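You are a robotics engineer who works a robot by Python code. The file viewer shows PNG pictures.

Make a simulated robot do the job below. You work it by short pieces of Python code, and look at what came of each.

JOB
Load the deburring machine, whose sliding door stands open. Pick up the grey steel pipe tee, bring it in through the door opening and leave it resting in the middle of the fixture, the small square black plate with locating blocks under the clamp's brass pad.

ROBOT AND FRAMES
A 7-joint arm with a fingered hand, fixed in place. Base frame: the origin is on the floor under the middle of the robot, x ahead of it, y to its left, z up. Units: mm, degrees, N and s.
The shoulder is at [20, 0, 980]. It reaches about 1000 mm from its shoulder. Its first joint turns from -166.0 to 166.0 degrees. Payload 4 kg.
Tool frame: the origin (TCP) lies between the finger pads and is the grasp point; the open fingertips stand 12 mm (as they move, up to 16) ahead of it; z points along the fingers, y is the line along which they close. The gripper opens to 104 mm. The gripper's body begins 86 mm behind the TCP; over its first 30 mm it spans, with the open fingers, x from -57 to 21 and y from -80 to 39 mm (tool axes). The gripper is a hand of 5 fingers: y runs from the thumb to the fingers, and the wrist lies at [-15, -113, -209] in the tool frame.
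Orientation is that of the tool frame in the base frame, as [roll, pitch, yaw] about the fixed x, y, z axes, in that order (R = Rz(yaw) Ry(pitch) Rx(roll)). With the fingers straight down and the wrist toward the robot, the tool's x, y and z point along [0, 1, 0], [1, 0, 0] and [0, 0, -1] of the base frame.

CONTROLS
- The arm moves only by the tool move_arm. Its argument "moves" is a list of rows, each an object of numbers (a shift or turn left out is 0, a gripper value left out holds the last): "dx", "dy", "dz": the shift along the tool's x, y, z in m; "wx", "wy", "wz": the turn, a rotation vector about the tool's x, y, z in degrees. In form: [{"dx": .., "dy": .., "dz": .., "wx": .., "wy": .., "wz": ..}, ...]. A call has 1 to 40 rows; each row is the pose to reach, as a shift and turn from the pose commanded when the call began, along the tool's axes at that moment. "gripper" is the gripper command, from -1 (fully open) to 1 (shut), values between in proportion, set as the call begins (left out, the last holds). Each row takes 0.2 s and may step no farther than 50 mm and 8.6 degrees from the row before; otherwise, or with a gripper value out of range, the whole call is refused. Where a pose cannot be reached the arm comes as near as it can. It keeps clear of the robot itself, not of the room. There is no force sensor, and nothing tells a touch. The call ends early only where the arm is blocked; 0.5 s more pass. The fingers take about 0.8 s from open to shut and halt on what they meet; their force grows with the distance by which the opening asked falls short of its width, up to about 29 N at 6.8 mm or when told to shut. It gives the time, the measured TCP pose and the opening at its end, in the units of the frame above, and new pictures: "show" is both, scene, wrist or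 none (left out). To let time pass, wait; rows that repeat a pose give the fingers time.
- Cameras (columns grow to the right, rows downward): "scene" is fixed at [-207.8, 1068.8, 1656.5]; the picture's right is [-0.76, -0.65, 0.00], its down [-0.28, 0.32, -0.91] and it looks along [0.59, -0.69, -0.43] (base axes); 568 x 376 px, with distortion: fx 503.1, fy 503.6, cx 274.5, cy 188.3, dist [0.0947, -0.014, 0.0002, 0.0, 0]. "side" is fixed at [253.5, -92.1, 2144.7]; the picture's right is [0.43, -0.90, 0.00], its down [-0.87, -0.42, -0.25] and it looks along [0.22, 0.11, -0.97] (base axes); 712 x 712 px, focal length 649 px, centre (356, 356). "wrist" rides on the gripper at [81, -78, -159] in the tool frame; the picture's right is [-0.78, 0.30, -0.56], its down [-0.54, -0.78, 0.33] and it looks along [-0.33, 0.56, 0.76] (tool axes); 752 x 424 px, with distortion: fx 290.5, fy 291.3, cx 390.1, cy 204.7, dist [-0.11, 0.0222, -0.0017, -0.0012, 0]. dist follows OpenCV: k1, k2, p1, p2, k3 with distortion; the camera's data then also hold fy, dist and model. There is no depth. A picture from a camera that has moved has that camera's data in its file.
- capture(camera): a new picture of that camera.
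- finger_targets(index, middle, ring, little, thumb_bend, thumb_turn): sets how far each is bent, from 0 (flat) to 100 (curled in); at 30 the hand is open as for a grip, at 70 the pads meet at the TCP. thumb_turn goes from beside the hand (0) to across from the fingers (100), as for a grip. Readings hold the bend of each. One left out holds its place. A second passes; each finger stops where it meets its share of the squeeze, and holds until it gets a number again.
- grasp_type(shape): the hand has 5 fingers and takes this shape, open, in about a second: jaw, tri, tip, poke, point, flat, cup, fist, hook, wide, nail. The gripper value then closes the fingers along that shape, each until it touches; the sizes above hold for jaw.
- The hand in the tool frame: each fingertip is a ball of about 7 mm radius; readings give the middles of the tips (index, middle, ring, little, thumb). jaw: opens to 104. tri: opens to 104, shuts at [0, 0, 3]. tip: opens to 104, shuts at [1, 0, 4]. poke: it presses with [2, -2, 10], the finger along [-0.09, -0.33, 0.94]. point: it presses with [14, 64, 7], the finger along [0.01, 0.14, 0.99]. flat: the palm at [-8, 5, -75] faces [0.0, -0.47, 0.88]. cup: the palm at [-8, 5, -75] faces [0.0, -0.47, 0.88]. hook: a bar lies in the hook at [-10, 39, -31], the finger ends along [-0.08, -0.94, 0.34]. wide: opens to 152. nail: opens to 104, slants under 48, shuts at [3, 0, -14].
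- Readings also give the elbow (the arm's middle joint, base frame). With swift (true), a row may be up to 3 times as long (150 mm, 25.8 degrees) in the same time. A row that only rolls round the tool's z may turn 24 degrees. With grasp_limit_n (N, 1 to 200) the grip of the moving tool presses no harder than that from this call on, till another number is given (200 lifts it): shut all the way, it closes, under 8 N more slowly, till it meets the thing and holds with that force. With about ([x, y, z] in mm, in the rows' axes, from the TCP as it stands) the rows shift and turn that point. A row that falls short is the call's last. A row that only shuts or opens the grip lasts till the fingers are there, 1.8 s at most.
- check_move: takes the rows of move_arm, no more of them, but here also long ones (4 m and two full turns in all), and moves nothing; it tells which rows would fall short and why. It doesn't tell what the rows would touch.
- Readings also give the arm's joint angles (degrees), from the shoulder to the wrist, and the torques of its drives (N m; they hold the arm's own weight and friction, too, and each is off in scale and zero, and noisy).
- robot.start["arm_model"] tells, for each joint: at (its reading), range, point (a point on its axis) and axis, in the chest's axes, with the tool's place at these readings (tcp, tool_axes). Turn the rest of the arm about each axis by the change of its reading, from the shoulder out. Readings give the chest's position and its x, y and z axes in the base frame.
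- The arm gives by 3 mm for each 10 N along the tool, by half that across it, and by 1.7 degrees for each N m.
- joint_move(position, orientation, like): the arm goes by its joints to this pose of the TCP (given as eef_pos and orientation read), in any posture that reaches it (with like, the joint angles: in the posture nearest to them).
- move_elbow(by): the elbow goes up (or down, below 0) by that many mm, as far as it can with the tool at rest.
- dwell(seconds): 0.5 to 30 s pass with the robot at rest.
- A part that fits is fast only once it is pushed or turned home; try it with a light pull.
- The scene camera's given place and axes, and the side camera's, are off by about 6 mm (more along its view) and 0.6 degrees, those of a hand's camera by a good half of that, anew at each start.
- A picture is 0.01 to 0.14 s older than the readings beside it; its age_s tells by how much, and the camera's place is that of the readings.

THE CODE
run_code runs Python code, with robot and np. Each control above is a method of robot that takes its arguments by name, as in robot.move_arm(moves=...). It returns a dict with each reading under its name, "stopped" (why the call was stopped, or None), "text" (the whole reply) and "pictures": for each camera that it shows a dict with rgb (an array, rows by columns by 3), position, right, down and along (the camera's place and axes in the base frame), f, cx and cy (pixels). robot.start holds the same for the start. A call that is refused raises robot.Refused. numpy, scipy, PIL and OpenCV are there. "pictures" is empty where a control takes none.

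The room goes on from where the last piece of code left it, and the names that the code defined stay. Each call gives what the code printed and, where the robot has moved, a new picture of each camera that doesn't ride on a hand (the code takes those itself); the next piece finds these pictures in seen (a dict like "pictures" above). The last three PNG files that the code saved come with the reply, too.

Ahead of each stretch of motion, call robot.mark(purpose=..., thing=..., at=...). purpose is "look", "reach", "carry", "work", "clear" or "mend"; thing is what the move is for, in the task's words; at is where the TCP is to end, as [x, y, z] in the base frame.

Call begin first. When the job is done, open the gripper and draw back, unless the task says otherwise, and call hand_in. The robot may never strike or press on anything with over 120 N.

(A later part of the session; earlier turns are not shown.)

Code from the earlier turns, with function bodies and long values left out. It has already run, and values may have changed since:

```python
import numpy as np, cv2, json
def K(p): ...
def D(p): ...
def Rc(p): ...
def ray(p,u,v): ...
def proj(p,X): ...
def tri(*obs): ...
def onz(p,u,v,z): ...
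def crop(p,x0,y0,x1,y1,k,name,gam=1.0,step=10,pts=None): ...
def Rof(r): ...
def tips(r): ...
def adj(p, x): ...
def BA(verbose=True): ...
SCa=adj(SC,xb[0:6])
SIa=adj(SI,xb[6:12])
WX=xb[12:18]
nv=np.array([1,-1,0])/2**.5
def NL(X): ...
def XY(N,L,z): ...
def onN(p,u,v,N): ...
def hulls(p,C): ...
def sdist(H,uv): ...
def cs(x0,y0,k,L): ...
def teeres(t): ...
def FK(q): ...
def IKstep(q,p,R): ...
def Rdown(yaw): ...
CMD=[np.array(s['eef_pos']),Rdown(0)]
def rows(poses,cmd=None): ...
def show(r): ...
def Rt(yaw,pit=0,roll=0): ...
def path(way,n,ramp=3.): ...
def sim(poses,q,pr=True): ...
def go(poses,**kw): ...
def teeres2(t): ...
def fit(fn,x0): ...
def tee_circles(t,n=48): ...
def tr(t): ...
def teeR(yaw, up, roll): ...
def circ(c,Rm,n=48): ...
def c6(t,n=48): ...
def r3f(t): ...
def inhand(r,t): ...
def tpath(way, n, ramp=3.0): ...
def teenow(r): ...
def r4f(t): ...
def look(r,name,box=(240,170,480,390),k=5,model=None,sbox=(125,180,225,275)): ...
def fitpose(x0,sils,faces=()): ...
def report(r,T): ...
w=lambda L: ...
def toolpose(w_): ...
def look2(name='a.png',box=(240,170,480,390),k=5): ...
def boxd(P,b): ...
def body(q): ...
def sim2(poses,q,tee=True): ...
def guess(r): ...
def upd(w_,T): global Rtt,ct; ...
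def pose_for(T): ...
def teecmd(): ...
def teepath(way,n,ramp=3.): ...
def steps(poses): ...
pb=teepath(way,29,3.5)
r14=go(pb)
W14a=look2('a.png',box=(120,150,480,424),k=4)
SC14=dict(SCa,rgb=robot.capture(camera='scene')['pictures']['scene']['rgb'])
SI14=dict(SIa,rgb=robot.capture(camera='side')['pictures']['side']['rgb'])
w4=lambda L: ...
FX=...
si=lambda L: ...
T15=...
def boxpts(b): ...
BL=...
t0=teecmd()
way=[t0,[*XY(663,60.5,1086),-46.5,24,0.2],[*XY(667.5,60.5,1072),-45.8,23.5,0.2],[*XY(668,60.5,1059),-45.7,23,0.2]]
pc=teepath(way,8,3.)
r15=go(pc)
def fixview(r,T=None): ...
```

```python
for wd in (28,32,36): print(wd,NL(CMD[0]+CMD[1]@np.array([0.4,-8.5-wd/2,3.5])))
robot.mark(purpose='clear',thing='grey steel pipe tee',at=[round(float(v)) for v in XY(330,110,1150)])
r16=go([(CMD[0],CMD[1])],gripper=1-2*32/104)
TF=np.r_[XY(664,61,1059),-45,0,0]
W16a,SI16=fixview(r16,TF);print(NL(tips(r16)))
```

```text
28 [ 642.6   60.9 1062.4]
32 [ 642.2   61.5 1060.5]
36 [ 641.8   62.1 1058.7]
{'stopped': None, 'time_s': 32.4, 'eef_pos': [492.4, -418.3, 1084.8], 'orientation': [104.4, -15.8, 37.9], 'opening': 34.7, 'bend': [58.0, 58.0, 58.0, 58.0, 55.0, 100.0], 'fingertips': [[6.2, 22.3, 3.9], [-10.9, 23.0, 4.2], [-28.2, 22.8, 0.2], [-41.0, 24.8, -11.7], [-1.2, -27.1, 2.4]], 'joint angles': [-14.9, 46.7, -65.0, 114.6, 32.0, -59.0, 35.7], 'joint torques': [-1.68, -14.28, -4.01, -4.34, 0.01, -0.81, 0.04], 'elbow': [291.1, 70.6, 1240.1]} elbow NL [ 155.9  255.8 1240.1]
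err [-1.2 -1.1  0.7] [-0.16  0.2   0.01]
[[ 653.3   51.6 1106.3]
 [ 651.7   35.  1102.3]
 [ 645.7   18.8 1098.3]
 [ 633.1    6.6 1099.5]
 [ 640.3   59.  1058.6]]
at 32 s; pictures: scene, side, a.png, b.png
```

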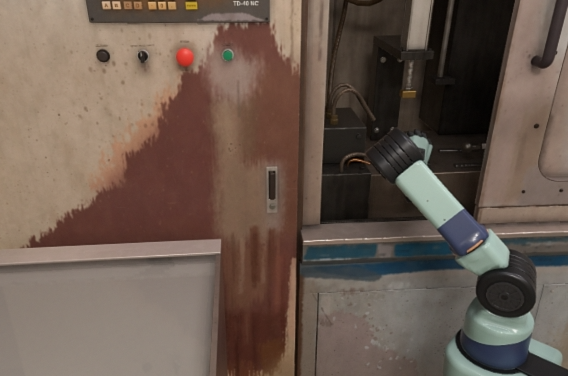

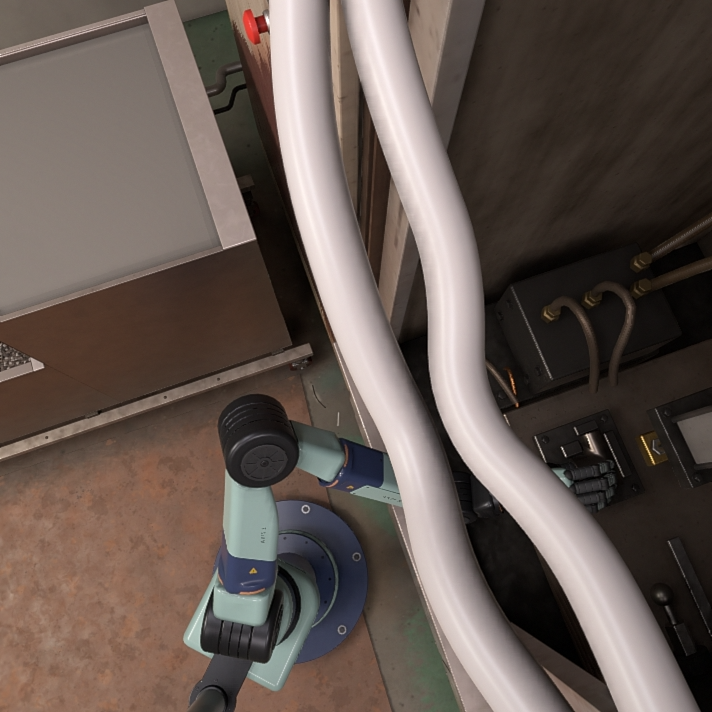

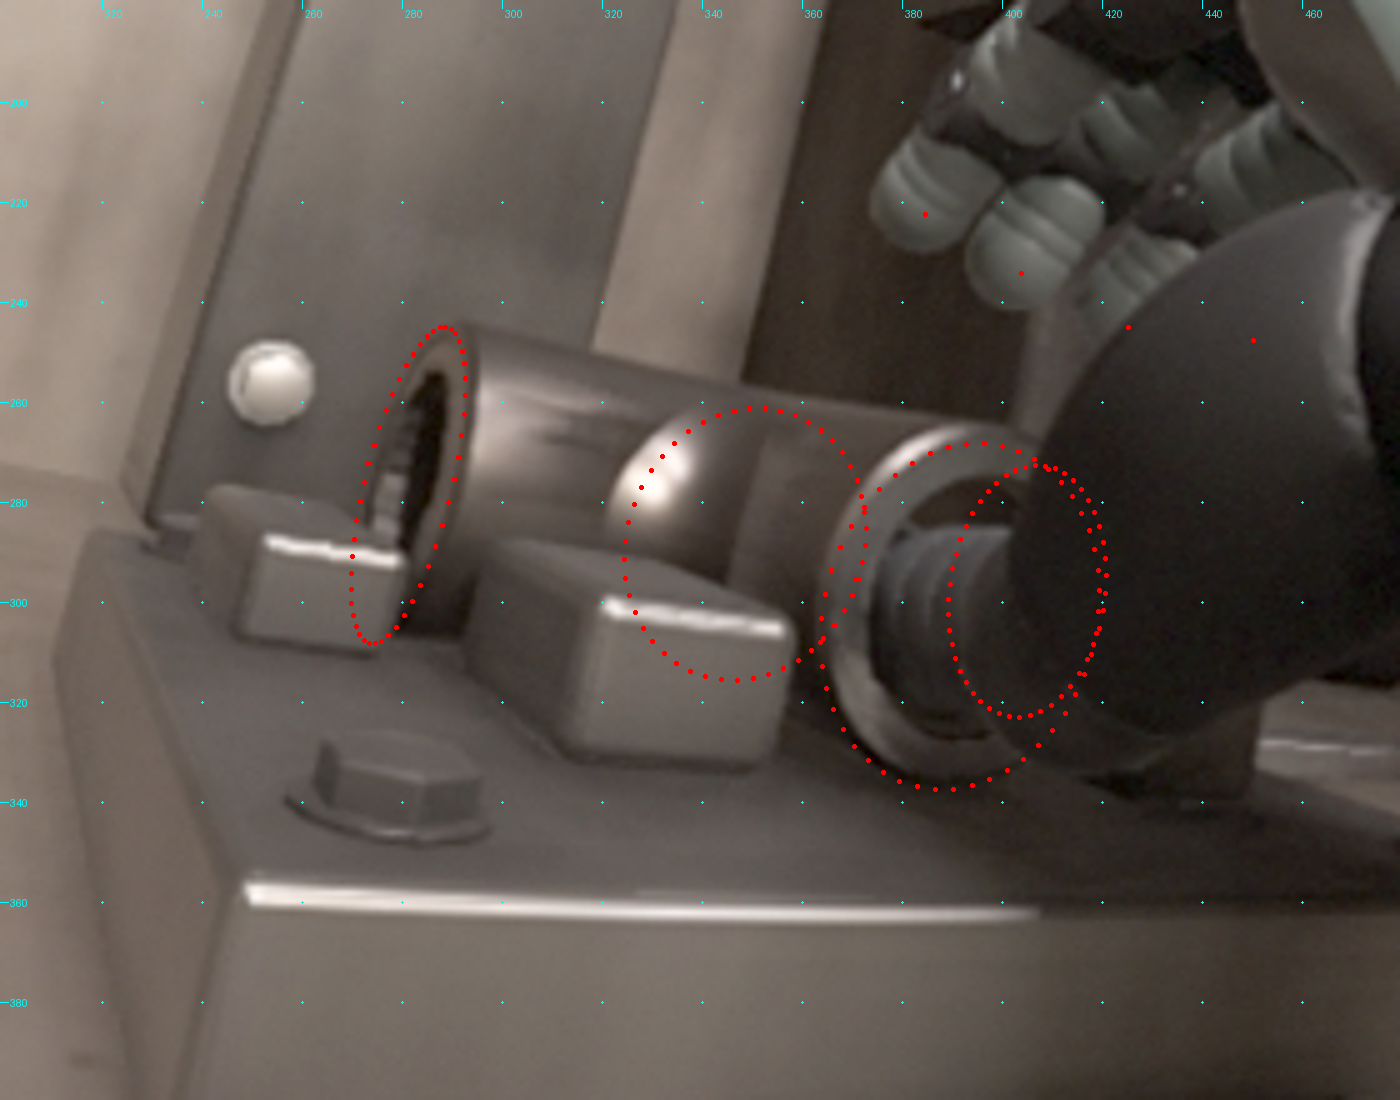

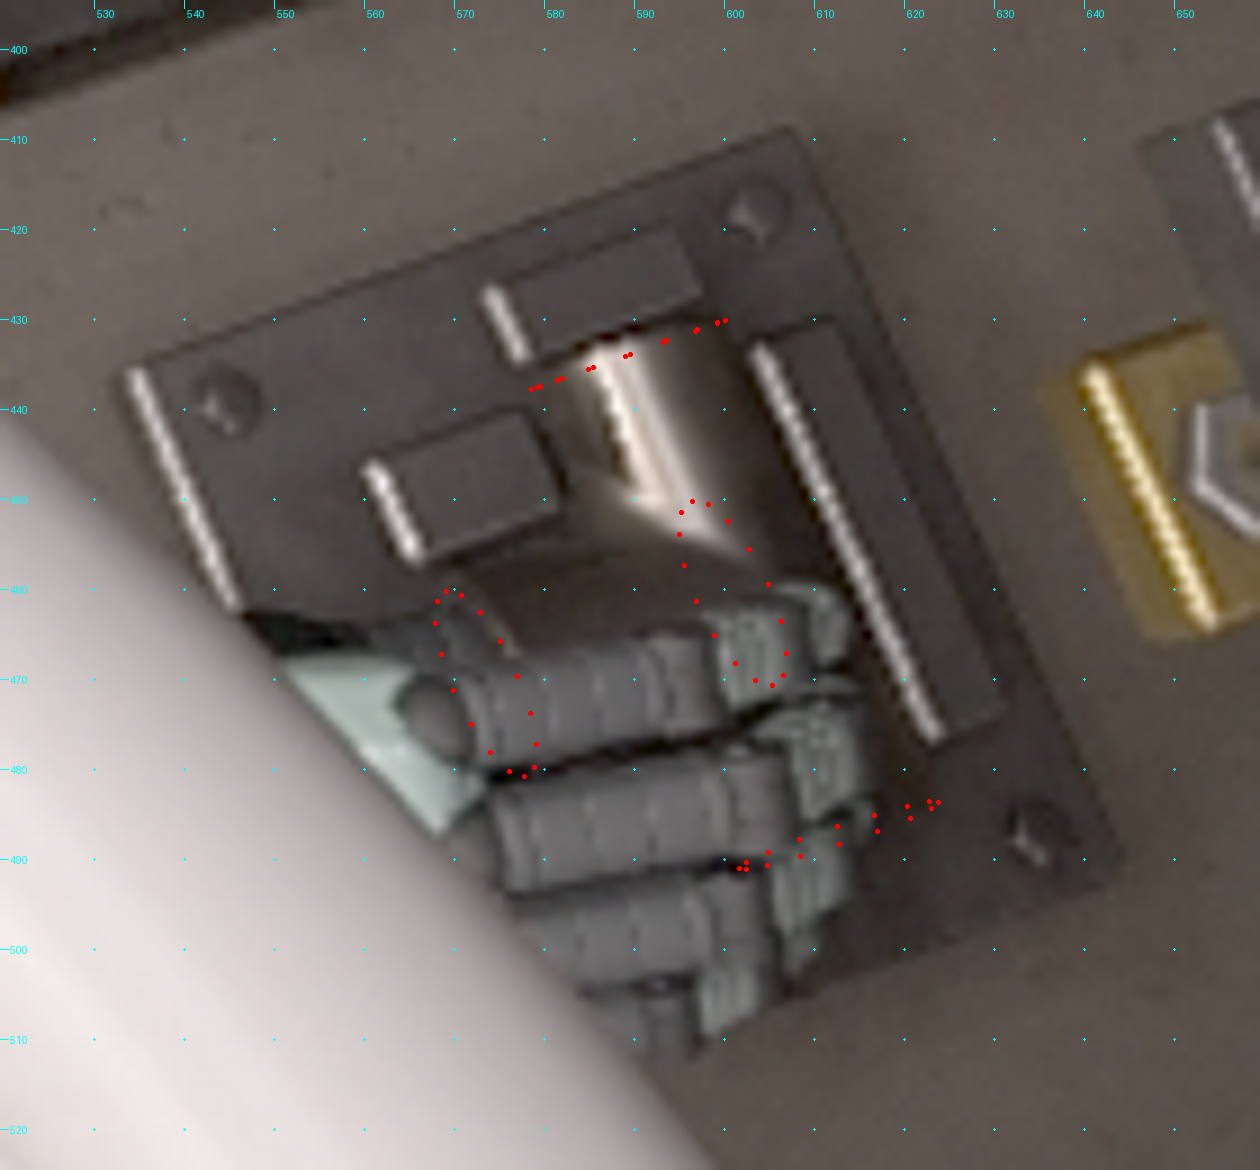

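```python
p0=CMD[0].copy();R0=CMD[1]
offs=[(-3,1.2),(-11,2.0),(-23,2.2),(-37,2.4),(-52,3.5),(-68,10),(-82,22),(-92,34),(-96,39)]
pd=[(p0+a*nv+[0,0,b],R0) for a,b in offs];steps(pd)
q=sim2(pd,np.array(r16['joint angles']),tee=False)
r17=go(pd)
W17a,SI17=fixview(r17,TF);print(NL(tips(r17)))
```

```text
max step 18.4 0.0
[ 665.   60. 1060.] [-15.  47. -65. 115.  32. -59.  36.] elb [ 150.  254. 1243.] wr [ 412.   84. 1026.] plate 20 
[ 657.   60. 1061.] [-16.  46. -66. 117.  32. -60.  36.] elb [ 144.  253. 1246.] wr [ 404.   84. 1026.] plate 25 
[ 645.   60. 1061.] [-18.  45. -66. 119.  32. -61.  35.] elb [ 136.  252. 1251.] wr [ 392.   84. 1027.] plate 34 
[ 631.   60. 1061.] [-20.  44. -67. 121.  32. -62.  35.] elb [ 126.  251. 1256.] wr [ 378.   84. 1027.] plate 36 
[ 616.   60. 1062.] [-22.  42. -68. 124.  32. -63.  35.] elb [ 114.  249. 1263.] wr [ 363.   84. 1028.] plate 37 
[ 600.   60. 1069.] [-25.  40. -70. 126.  31. -63.  34.] elb [  98.  242. 1273.] wr [ 347.   84. 1034.] plate 44 
[ 586.   60. 1081.] [-29.  37. -73. 128.  30. -63.  32.] elb [  78.  232. 1286.] wr [ 333.   84. 1046.] sill 57 
[ 576.   60. 1093.] [-32.  34. -76. 129.  29. -62.  29.] elb [  60.  220. 1297.] wr [ 323.   84. 1058.] sill 69 
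[ 572.   60. 1098.] [-34.  33. -78. 130.  29. -62.  28.] elb [  53.  215. 1301.] wr [ 319.   84. 1063.] sill 74 
{'stopped': None, 'time_s': 34.7, 'eef_pos': [424.9, -350.2, 1122.1], 'orientation': [104.4, -15.8, 37.9], 'opening': 30.7, 'bend': [58.0, 58.0, 58.0, 58.0, 58.0, 100.0], 'fingertips': [[6.2, 22.3, 3.9], [-10.9, 23.0, 4.2], [-28.2, 22.8, 0.2], [-41.0, 24.8, -11.7], [0.1, -24.3, 3.0]], 'joint angles': [-33.7, 32.8, -77.7, 129.5, 28.9, -61.4, 28.6], 'joint torques': [-0.55, -8.71, -3.94, -5.49, 0.24, -1.28, 0.12], 'elbow': [189.3, 114.0, 1298.9]} elbow NL [  53.2  214.5 1298.9]
err [-0.8 -0.9 -1. ] [-0.16  0.2   0.01]
[[ 557.4   52.  1143.6]
 [ 555.8   35.5 1139.6]
 [ 549.8   19.2 1135.6]
 [ 537.2    7.  1136.8]
 [ 545.8   59.9 1098.8]]
at 35 s; pictures: scene, side, a.png, b.png
```

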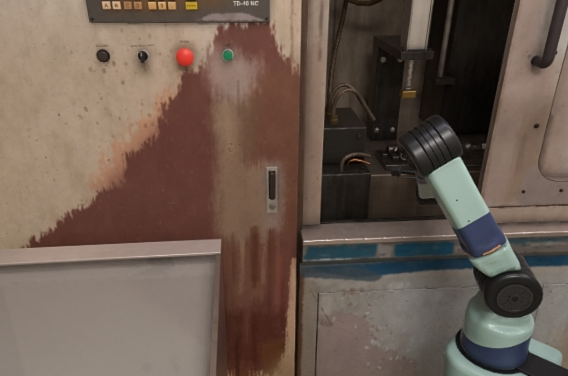

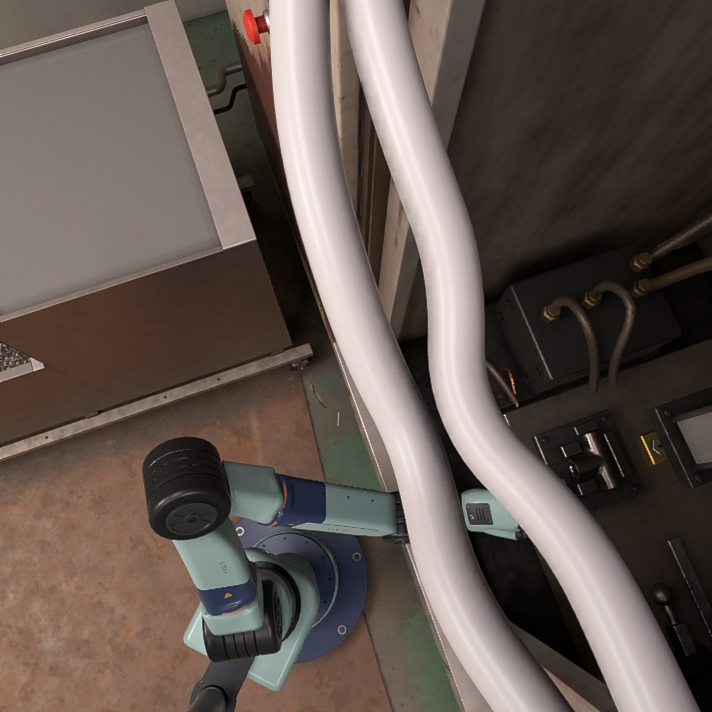

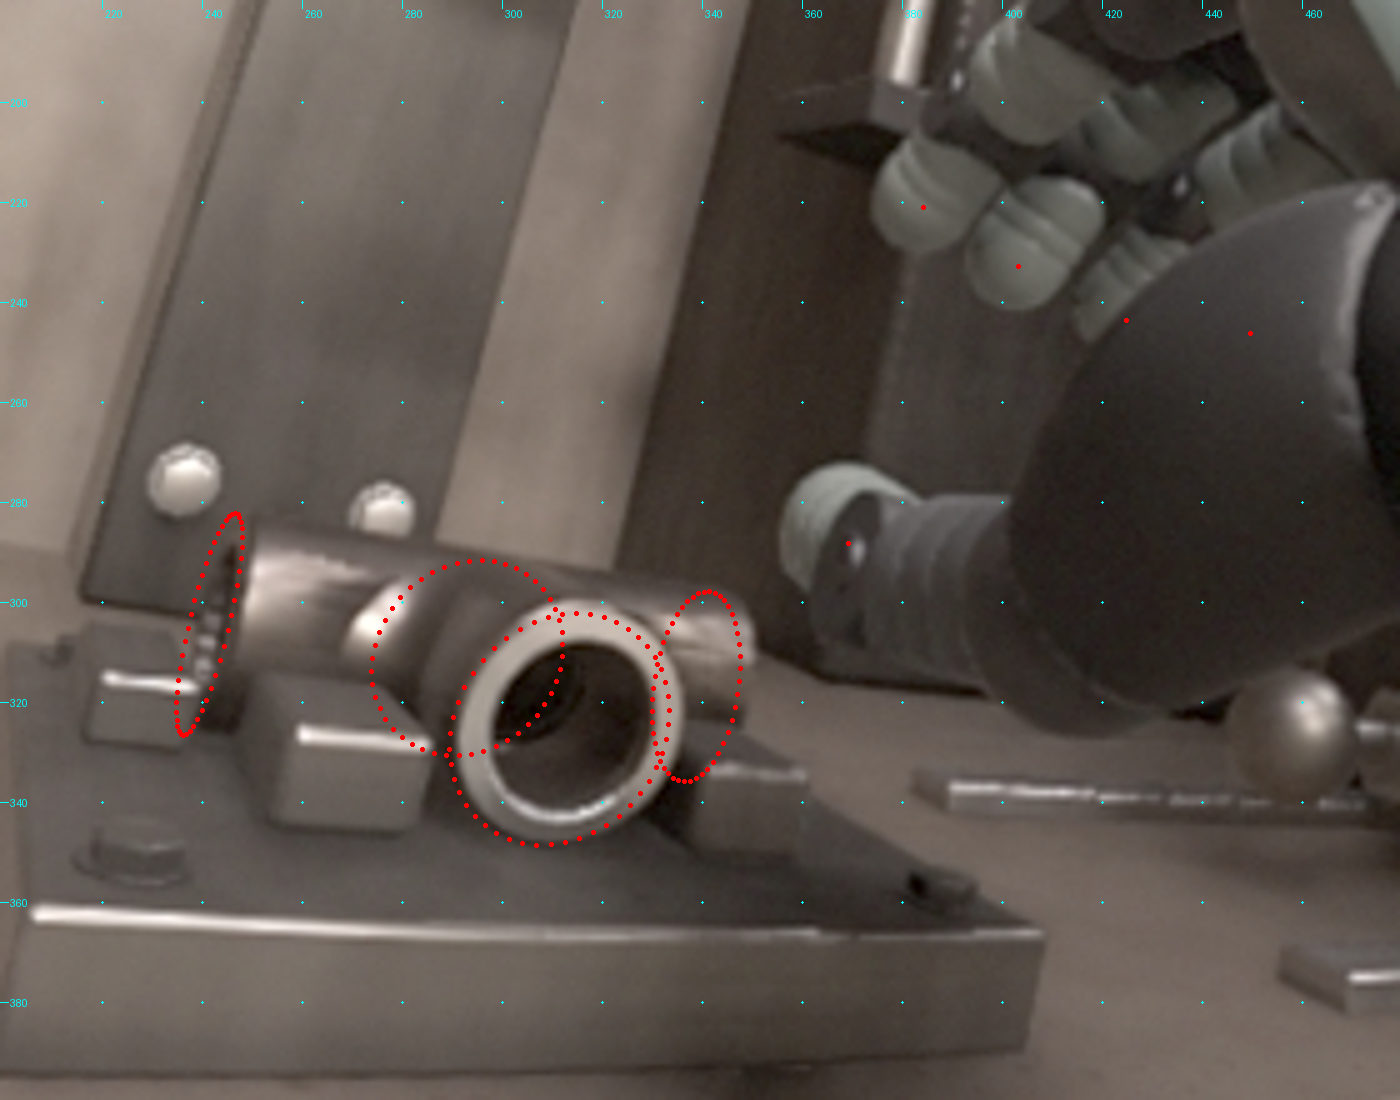

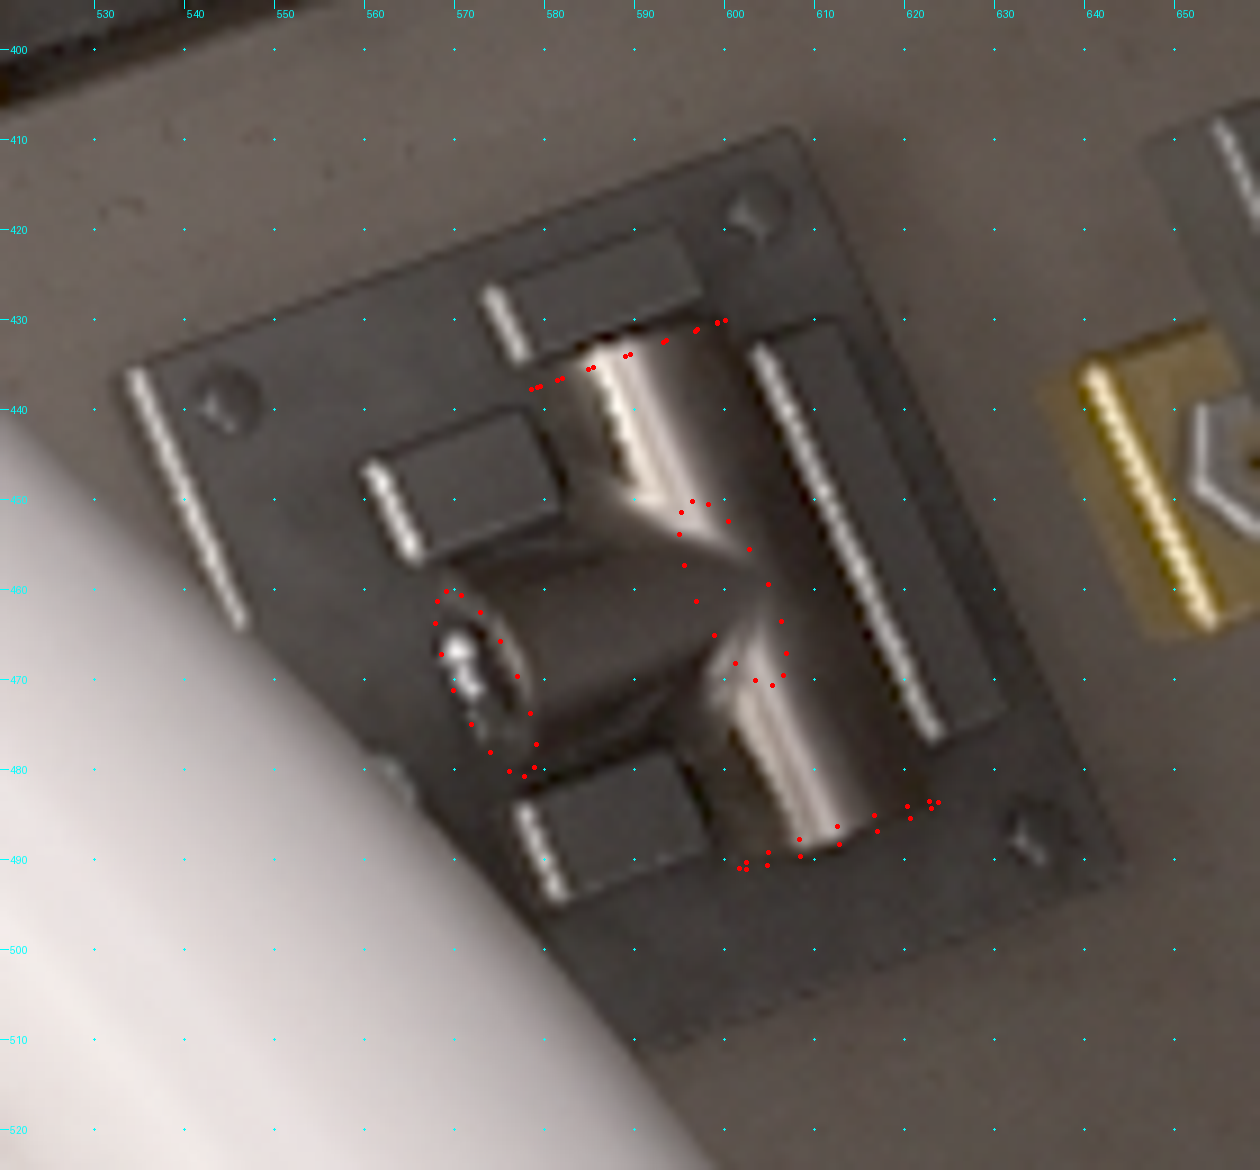

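```python
t0=teecmd()
way=[t0,[*XY(480,125,1130),-44,25,0],[*XY(390,215,1148),-39,27,-3],[*XY(305,300,1155),-30,29,-6]]
pe=teepath(way,13,3.);steps(pe);q=sim2(pe,np.array(r17['joint angles']),tee=False)
ck=robot.check_move(moves=rows(pe))['text'];print(ck,NL(pe[-1][0]))
if ck.startswith('every row'):
    robot.mark(purpose='clear',thing='deburring machine',at=[round(float(v)) for v in pe[-1][0]])
    r18=go(pe,gripper=-1);print(NL(tips(r18)))
    sc=dict(SCa,rgb=robot.capture(camera='scene')['pictures']['scene']['rgb']);si_=dict(SIa,rgb=robot.capture(camera='side')['pictures']['side']['rgb'])
    crop(sc,360,80,470,185,10,'a.png',0.55)
    crop(si_,520,395,660,525,9,'b.png',0.55,pts=proj(SIa,np.vstack(c6(TF))[::3]))
```

```text
max step 36.4 2.9
[ 567.   64. 1100.] [-36.  32. -79. 130.  30. -61.  28.] elb [  46.  213. 1304.] wr [ 314.   87. 1066.] sill 76 
[ 552.   73. 1105.] [-42.  30. -83. 132.  31. -60.  24.] elb [  23.  202. 1311.] wr [ 299.   96. 1073.] sill 84 
[ 528.   89. 1114.] [-55.  27. -90. 134.  34. -59.  18.] elb [ -14.  184. 1320.] wr [ 274.  110. 1084.] door 91 
[ 499.  110. 1124.] [ -70.   27. -101.  136.   39.  -56.   13.] elb [ -60.  170. 1319.] wr [ 245.  128. 1096.] door 107 
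[ 472.  132. 1132.] [ -82.   32. -108.  138.   44.  -51.    9.] elb [-107.  174. 1304.] wr [ 217.  147. 1107.] door 127 
[ 446.  157. 1139.] [ -90.   38. -113.  138.   50.  -45.    6.] elb [-152.  180. 1280.] wr [ 190.  167. 1116.] mast 129 
[ 420.  183. 1144.] [ -96.   44. -115.  138.   56.  -40.    1.] elb [-192.  181. 1254.] wr [ 165.  186. 1123.] mast 123 
[ 395.  210. 1147.] [-101.   50. -116.  138.   63.  -35.   -4.] elb [-227.  177. 1225.] wr [ 140.  204. 1129.] mast 118 
[ 370.  236. 1150.] [-105.   55. -117.  137.   70.  -30.  -10.] elb [-257.  170. 1197.] wr [ 114.  220. 1134.] mast 111 
[ 344.  262. 1152.] [-109.   60. -118.  137.   77.  -25.  -17.] elb [-282.  159. 1171.] wr [  90.  234. 1138.] mast 105 
[ 322.  283. 1154.] [-112.   63. -118.  136.   85.  -23.  -25.] elb [-298.  147. 1153.] wr [  69.  244. 1142.] mast 99 
[ 309.  296. 1155.] [-114.   64. -118.  135.   89.  -22.  -29.] elb [-305.  136. 1147.] wr [  57.  251. 1144.] mast 94 
[ 305.  300. 1155.] [-115.   64. -118.  135.   91.  -22.  -31.] elb [-307.  132. 1147.] wr [  53.  253. 1145.] mast 92 
every row is in reach
fingertips at the last pose, as now bent (base frame): [[418.0, -2.0, 1204.0], [408.0, -15.0, 1201.0], [395.0, -27.0, 1200.0], [377.0, -32.0, 1203.0], [406.0, 9.0, 1159.0]] [ 285.5  290.9 1183. ]
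{'stopped': None, 'time_s': 37.6, 'eef_pos': [408.1, 3.0, 1182.4], 'orientation': [109.7, -9.2, 51.9], 'opening': 98.8, 'bend': [30.0, 30.0, 30.0, 33.0, 33.0, 97.0], 'fingertips': [[6.7, 57.8, 2.9], [-11.0, 58.6, 3.6], [-28.5, 60.1, 0.4], [-42.1, 54.6, -17.8], [-0.1, -60.0, 2.3]], 'joint angles': [-111.8, 69.1, -119.4, 134.6, 95.1, -16.8, -32.9], 'joint torques': [-0.77, -11.57, -4.68, -5.09, -0.05, -1.01, 0.04], 'elbow': [-112.9, 329.2, 1115.1]} elbow NL [-312.6  152.9 1115.1]
err [ 0.5 -0.8 -0.6] [ 0.03 -0.03 -0.23]
[[ 308.7  291.4 1236.2]
 [ 311.8  274.1 1233.9]
 [ 311.4  256.3 1233.6]
 [ 294.2  240.5 1232.3]
 [ 267.4  297.5 1125.9]]
at 38 s; pictures: scene, side, a.png, b.png
```

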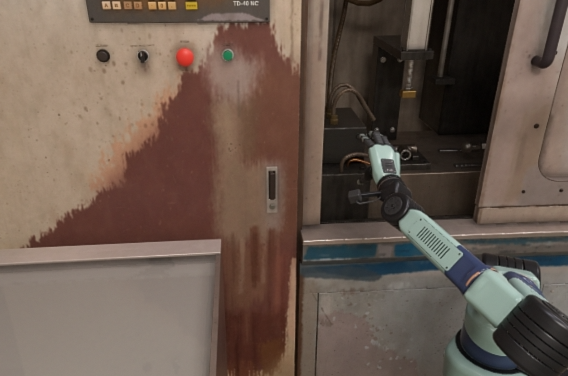

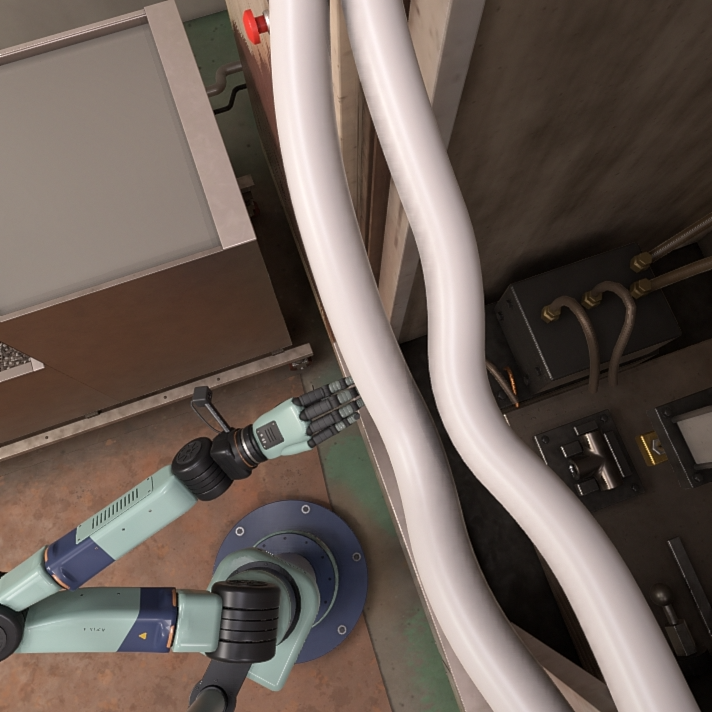

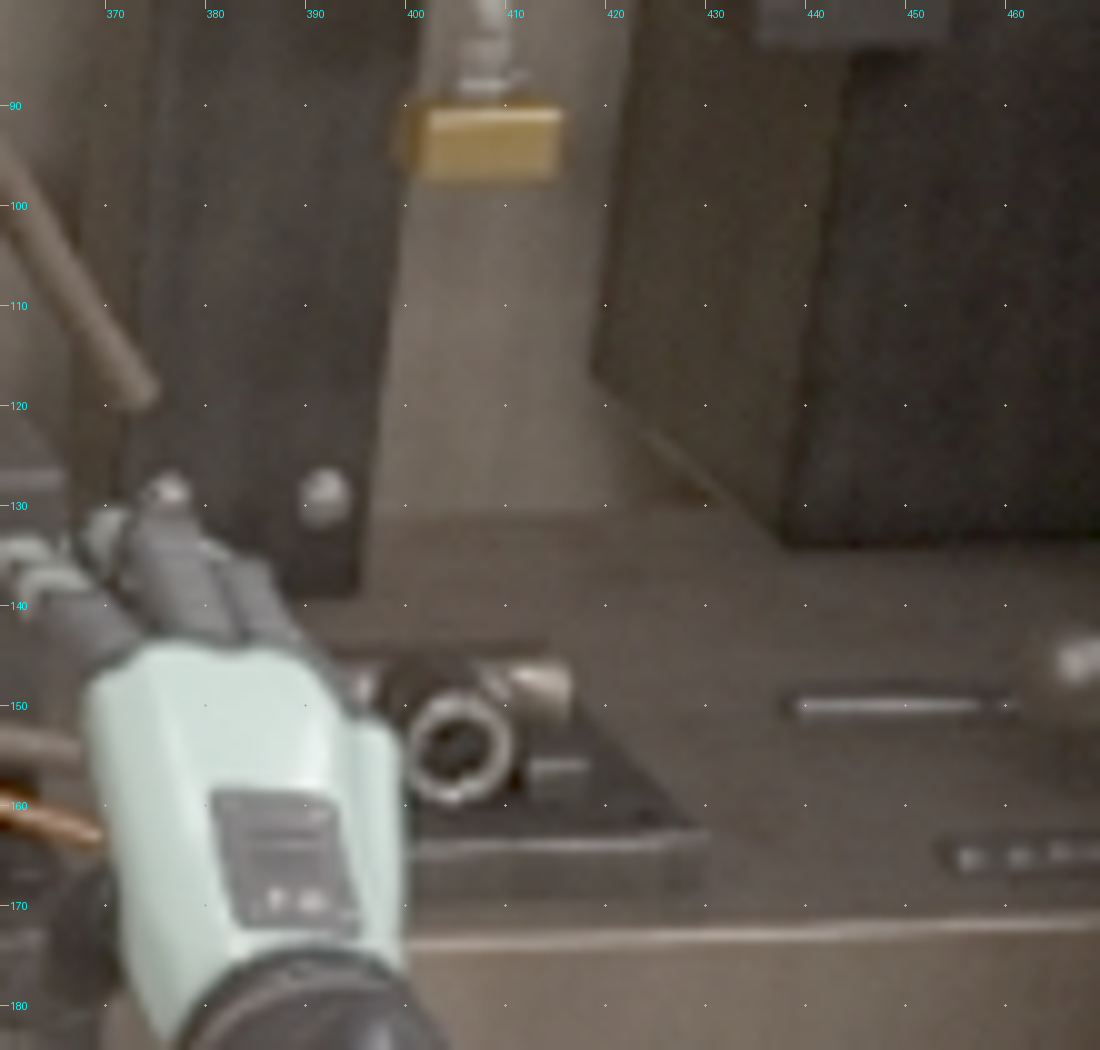

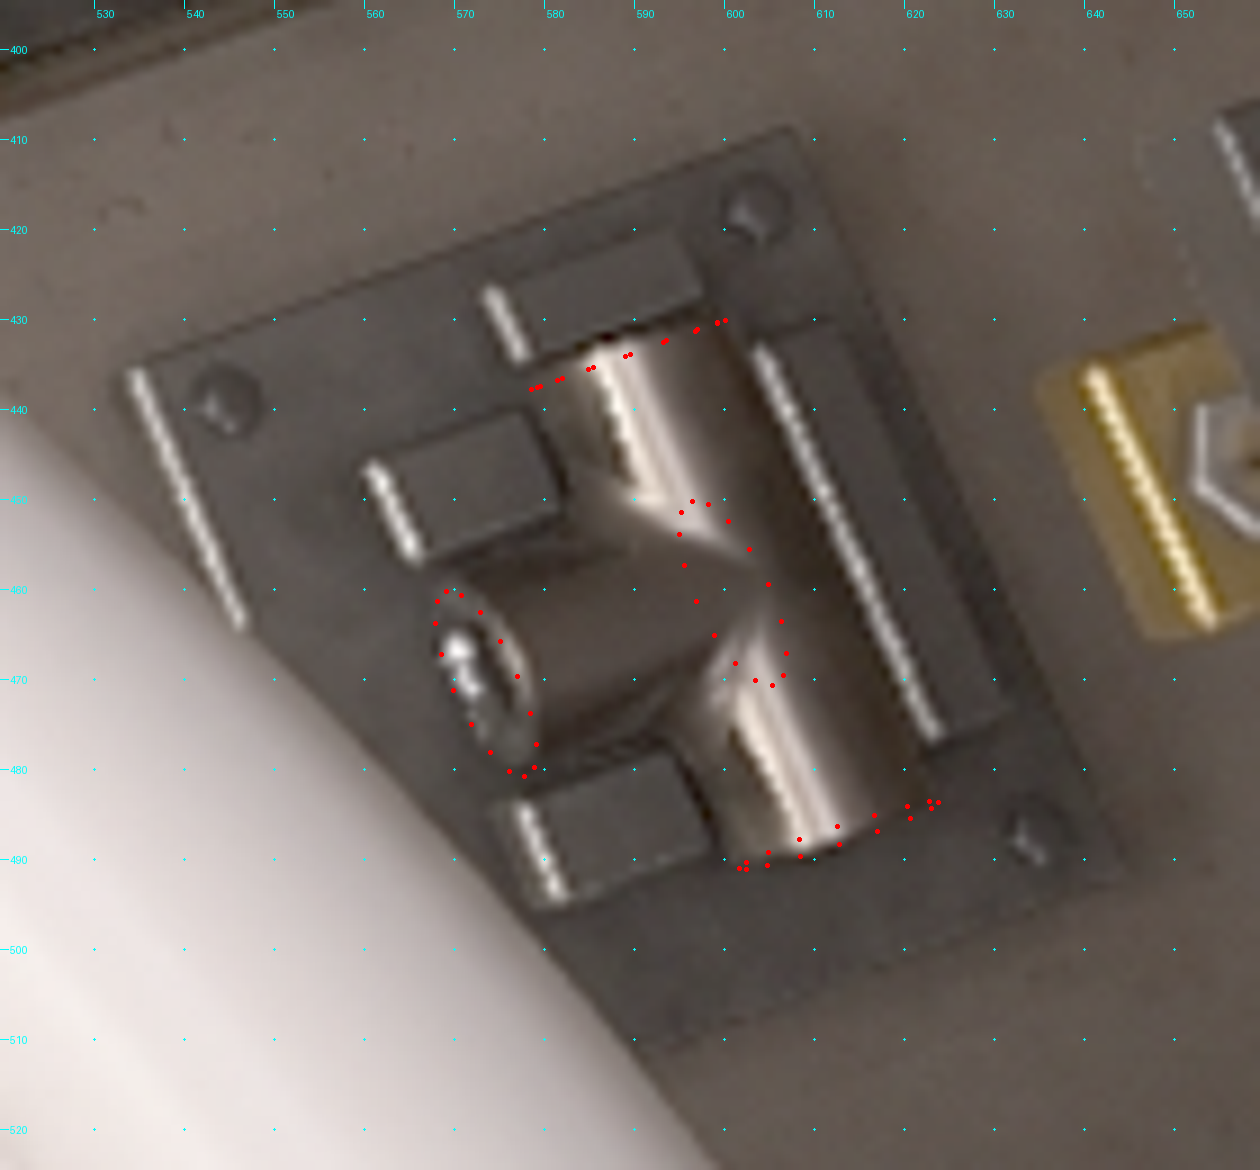

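Request:
hand_in()

```text
Handed in.
```

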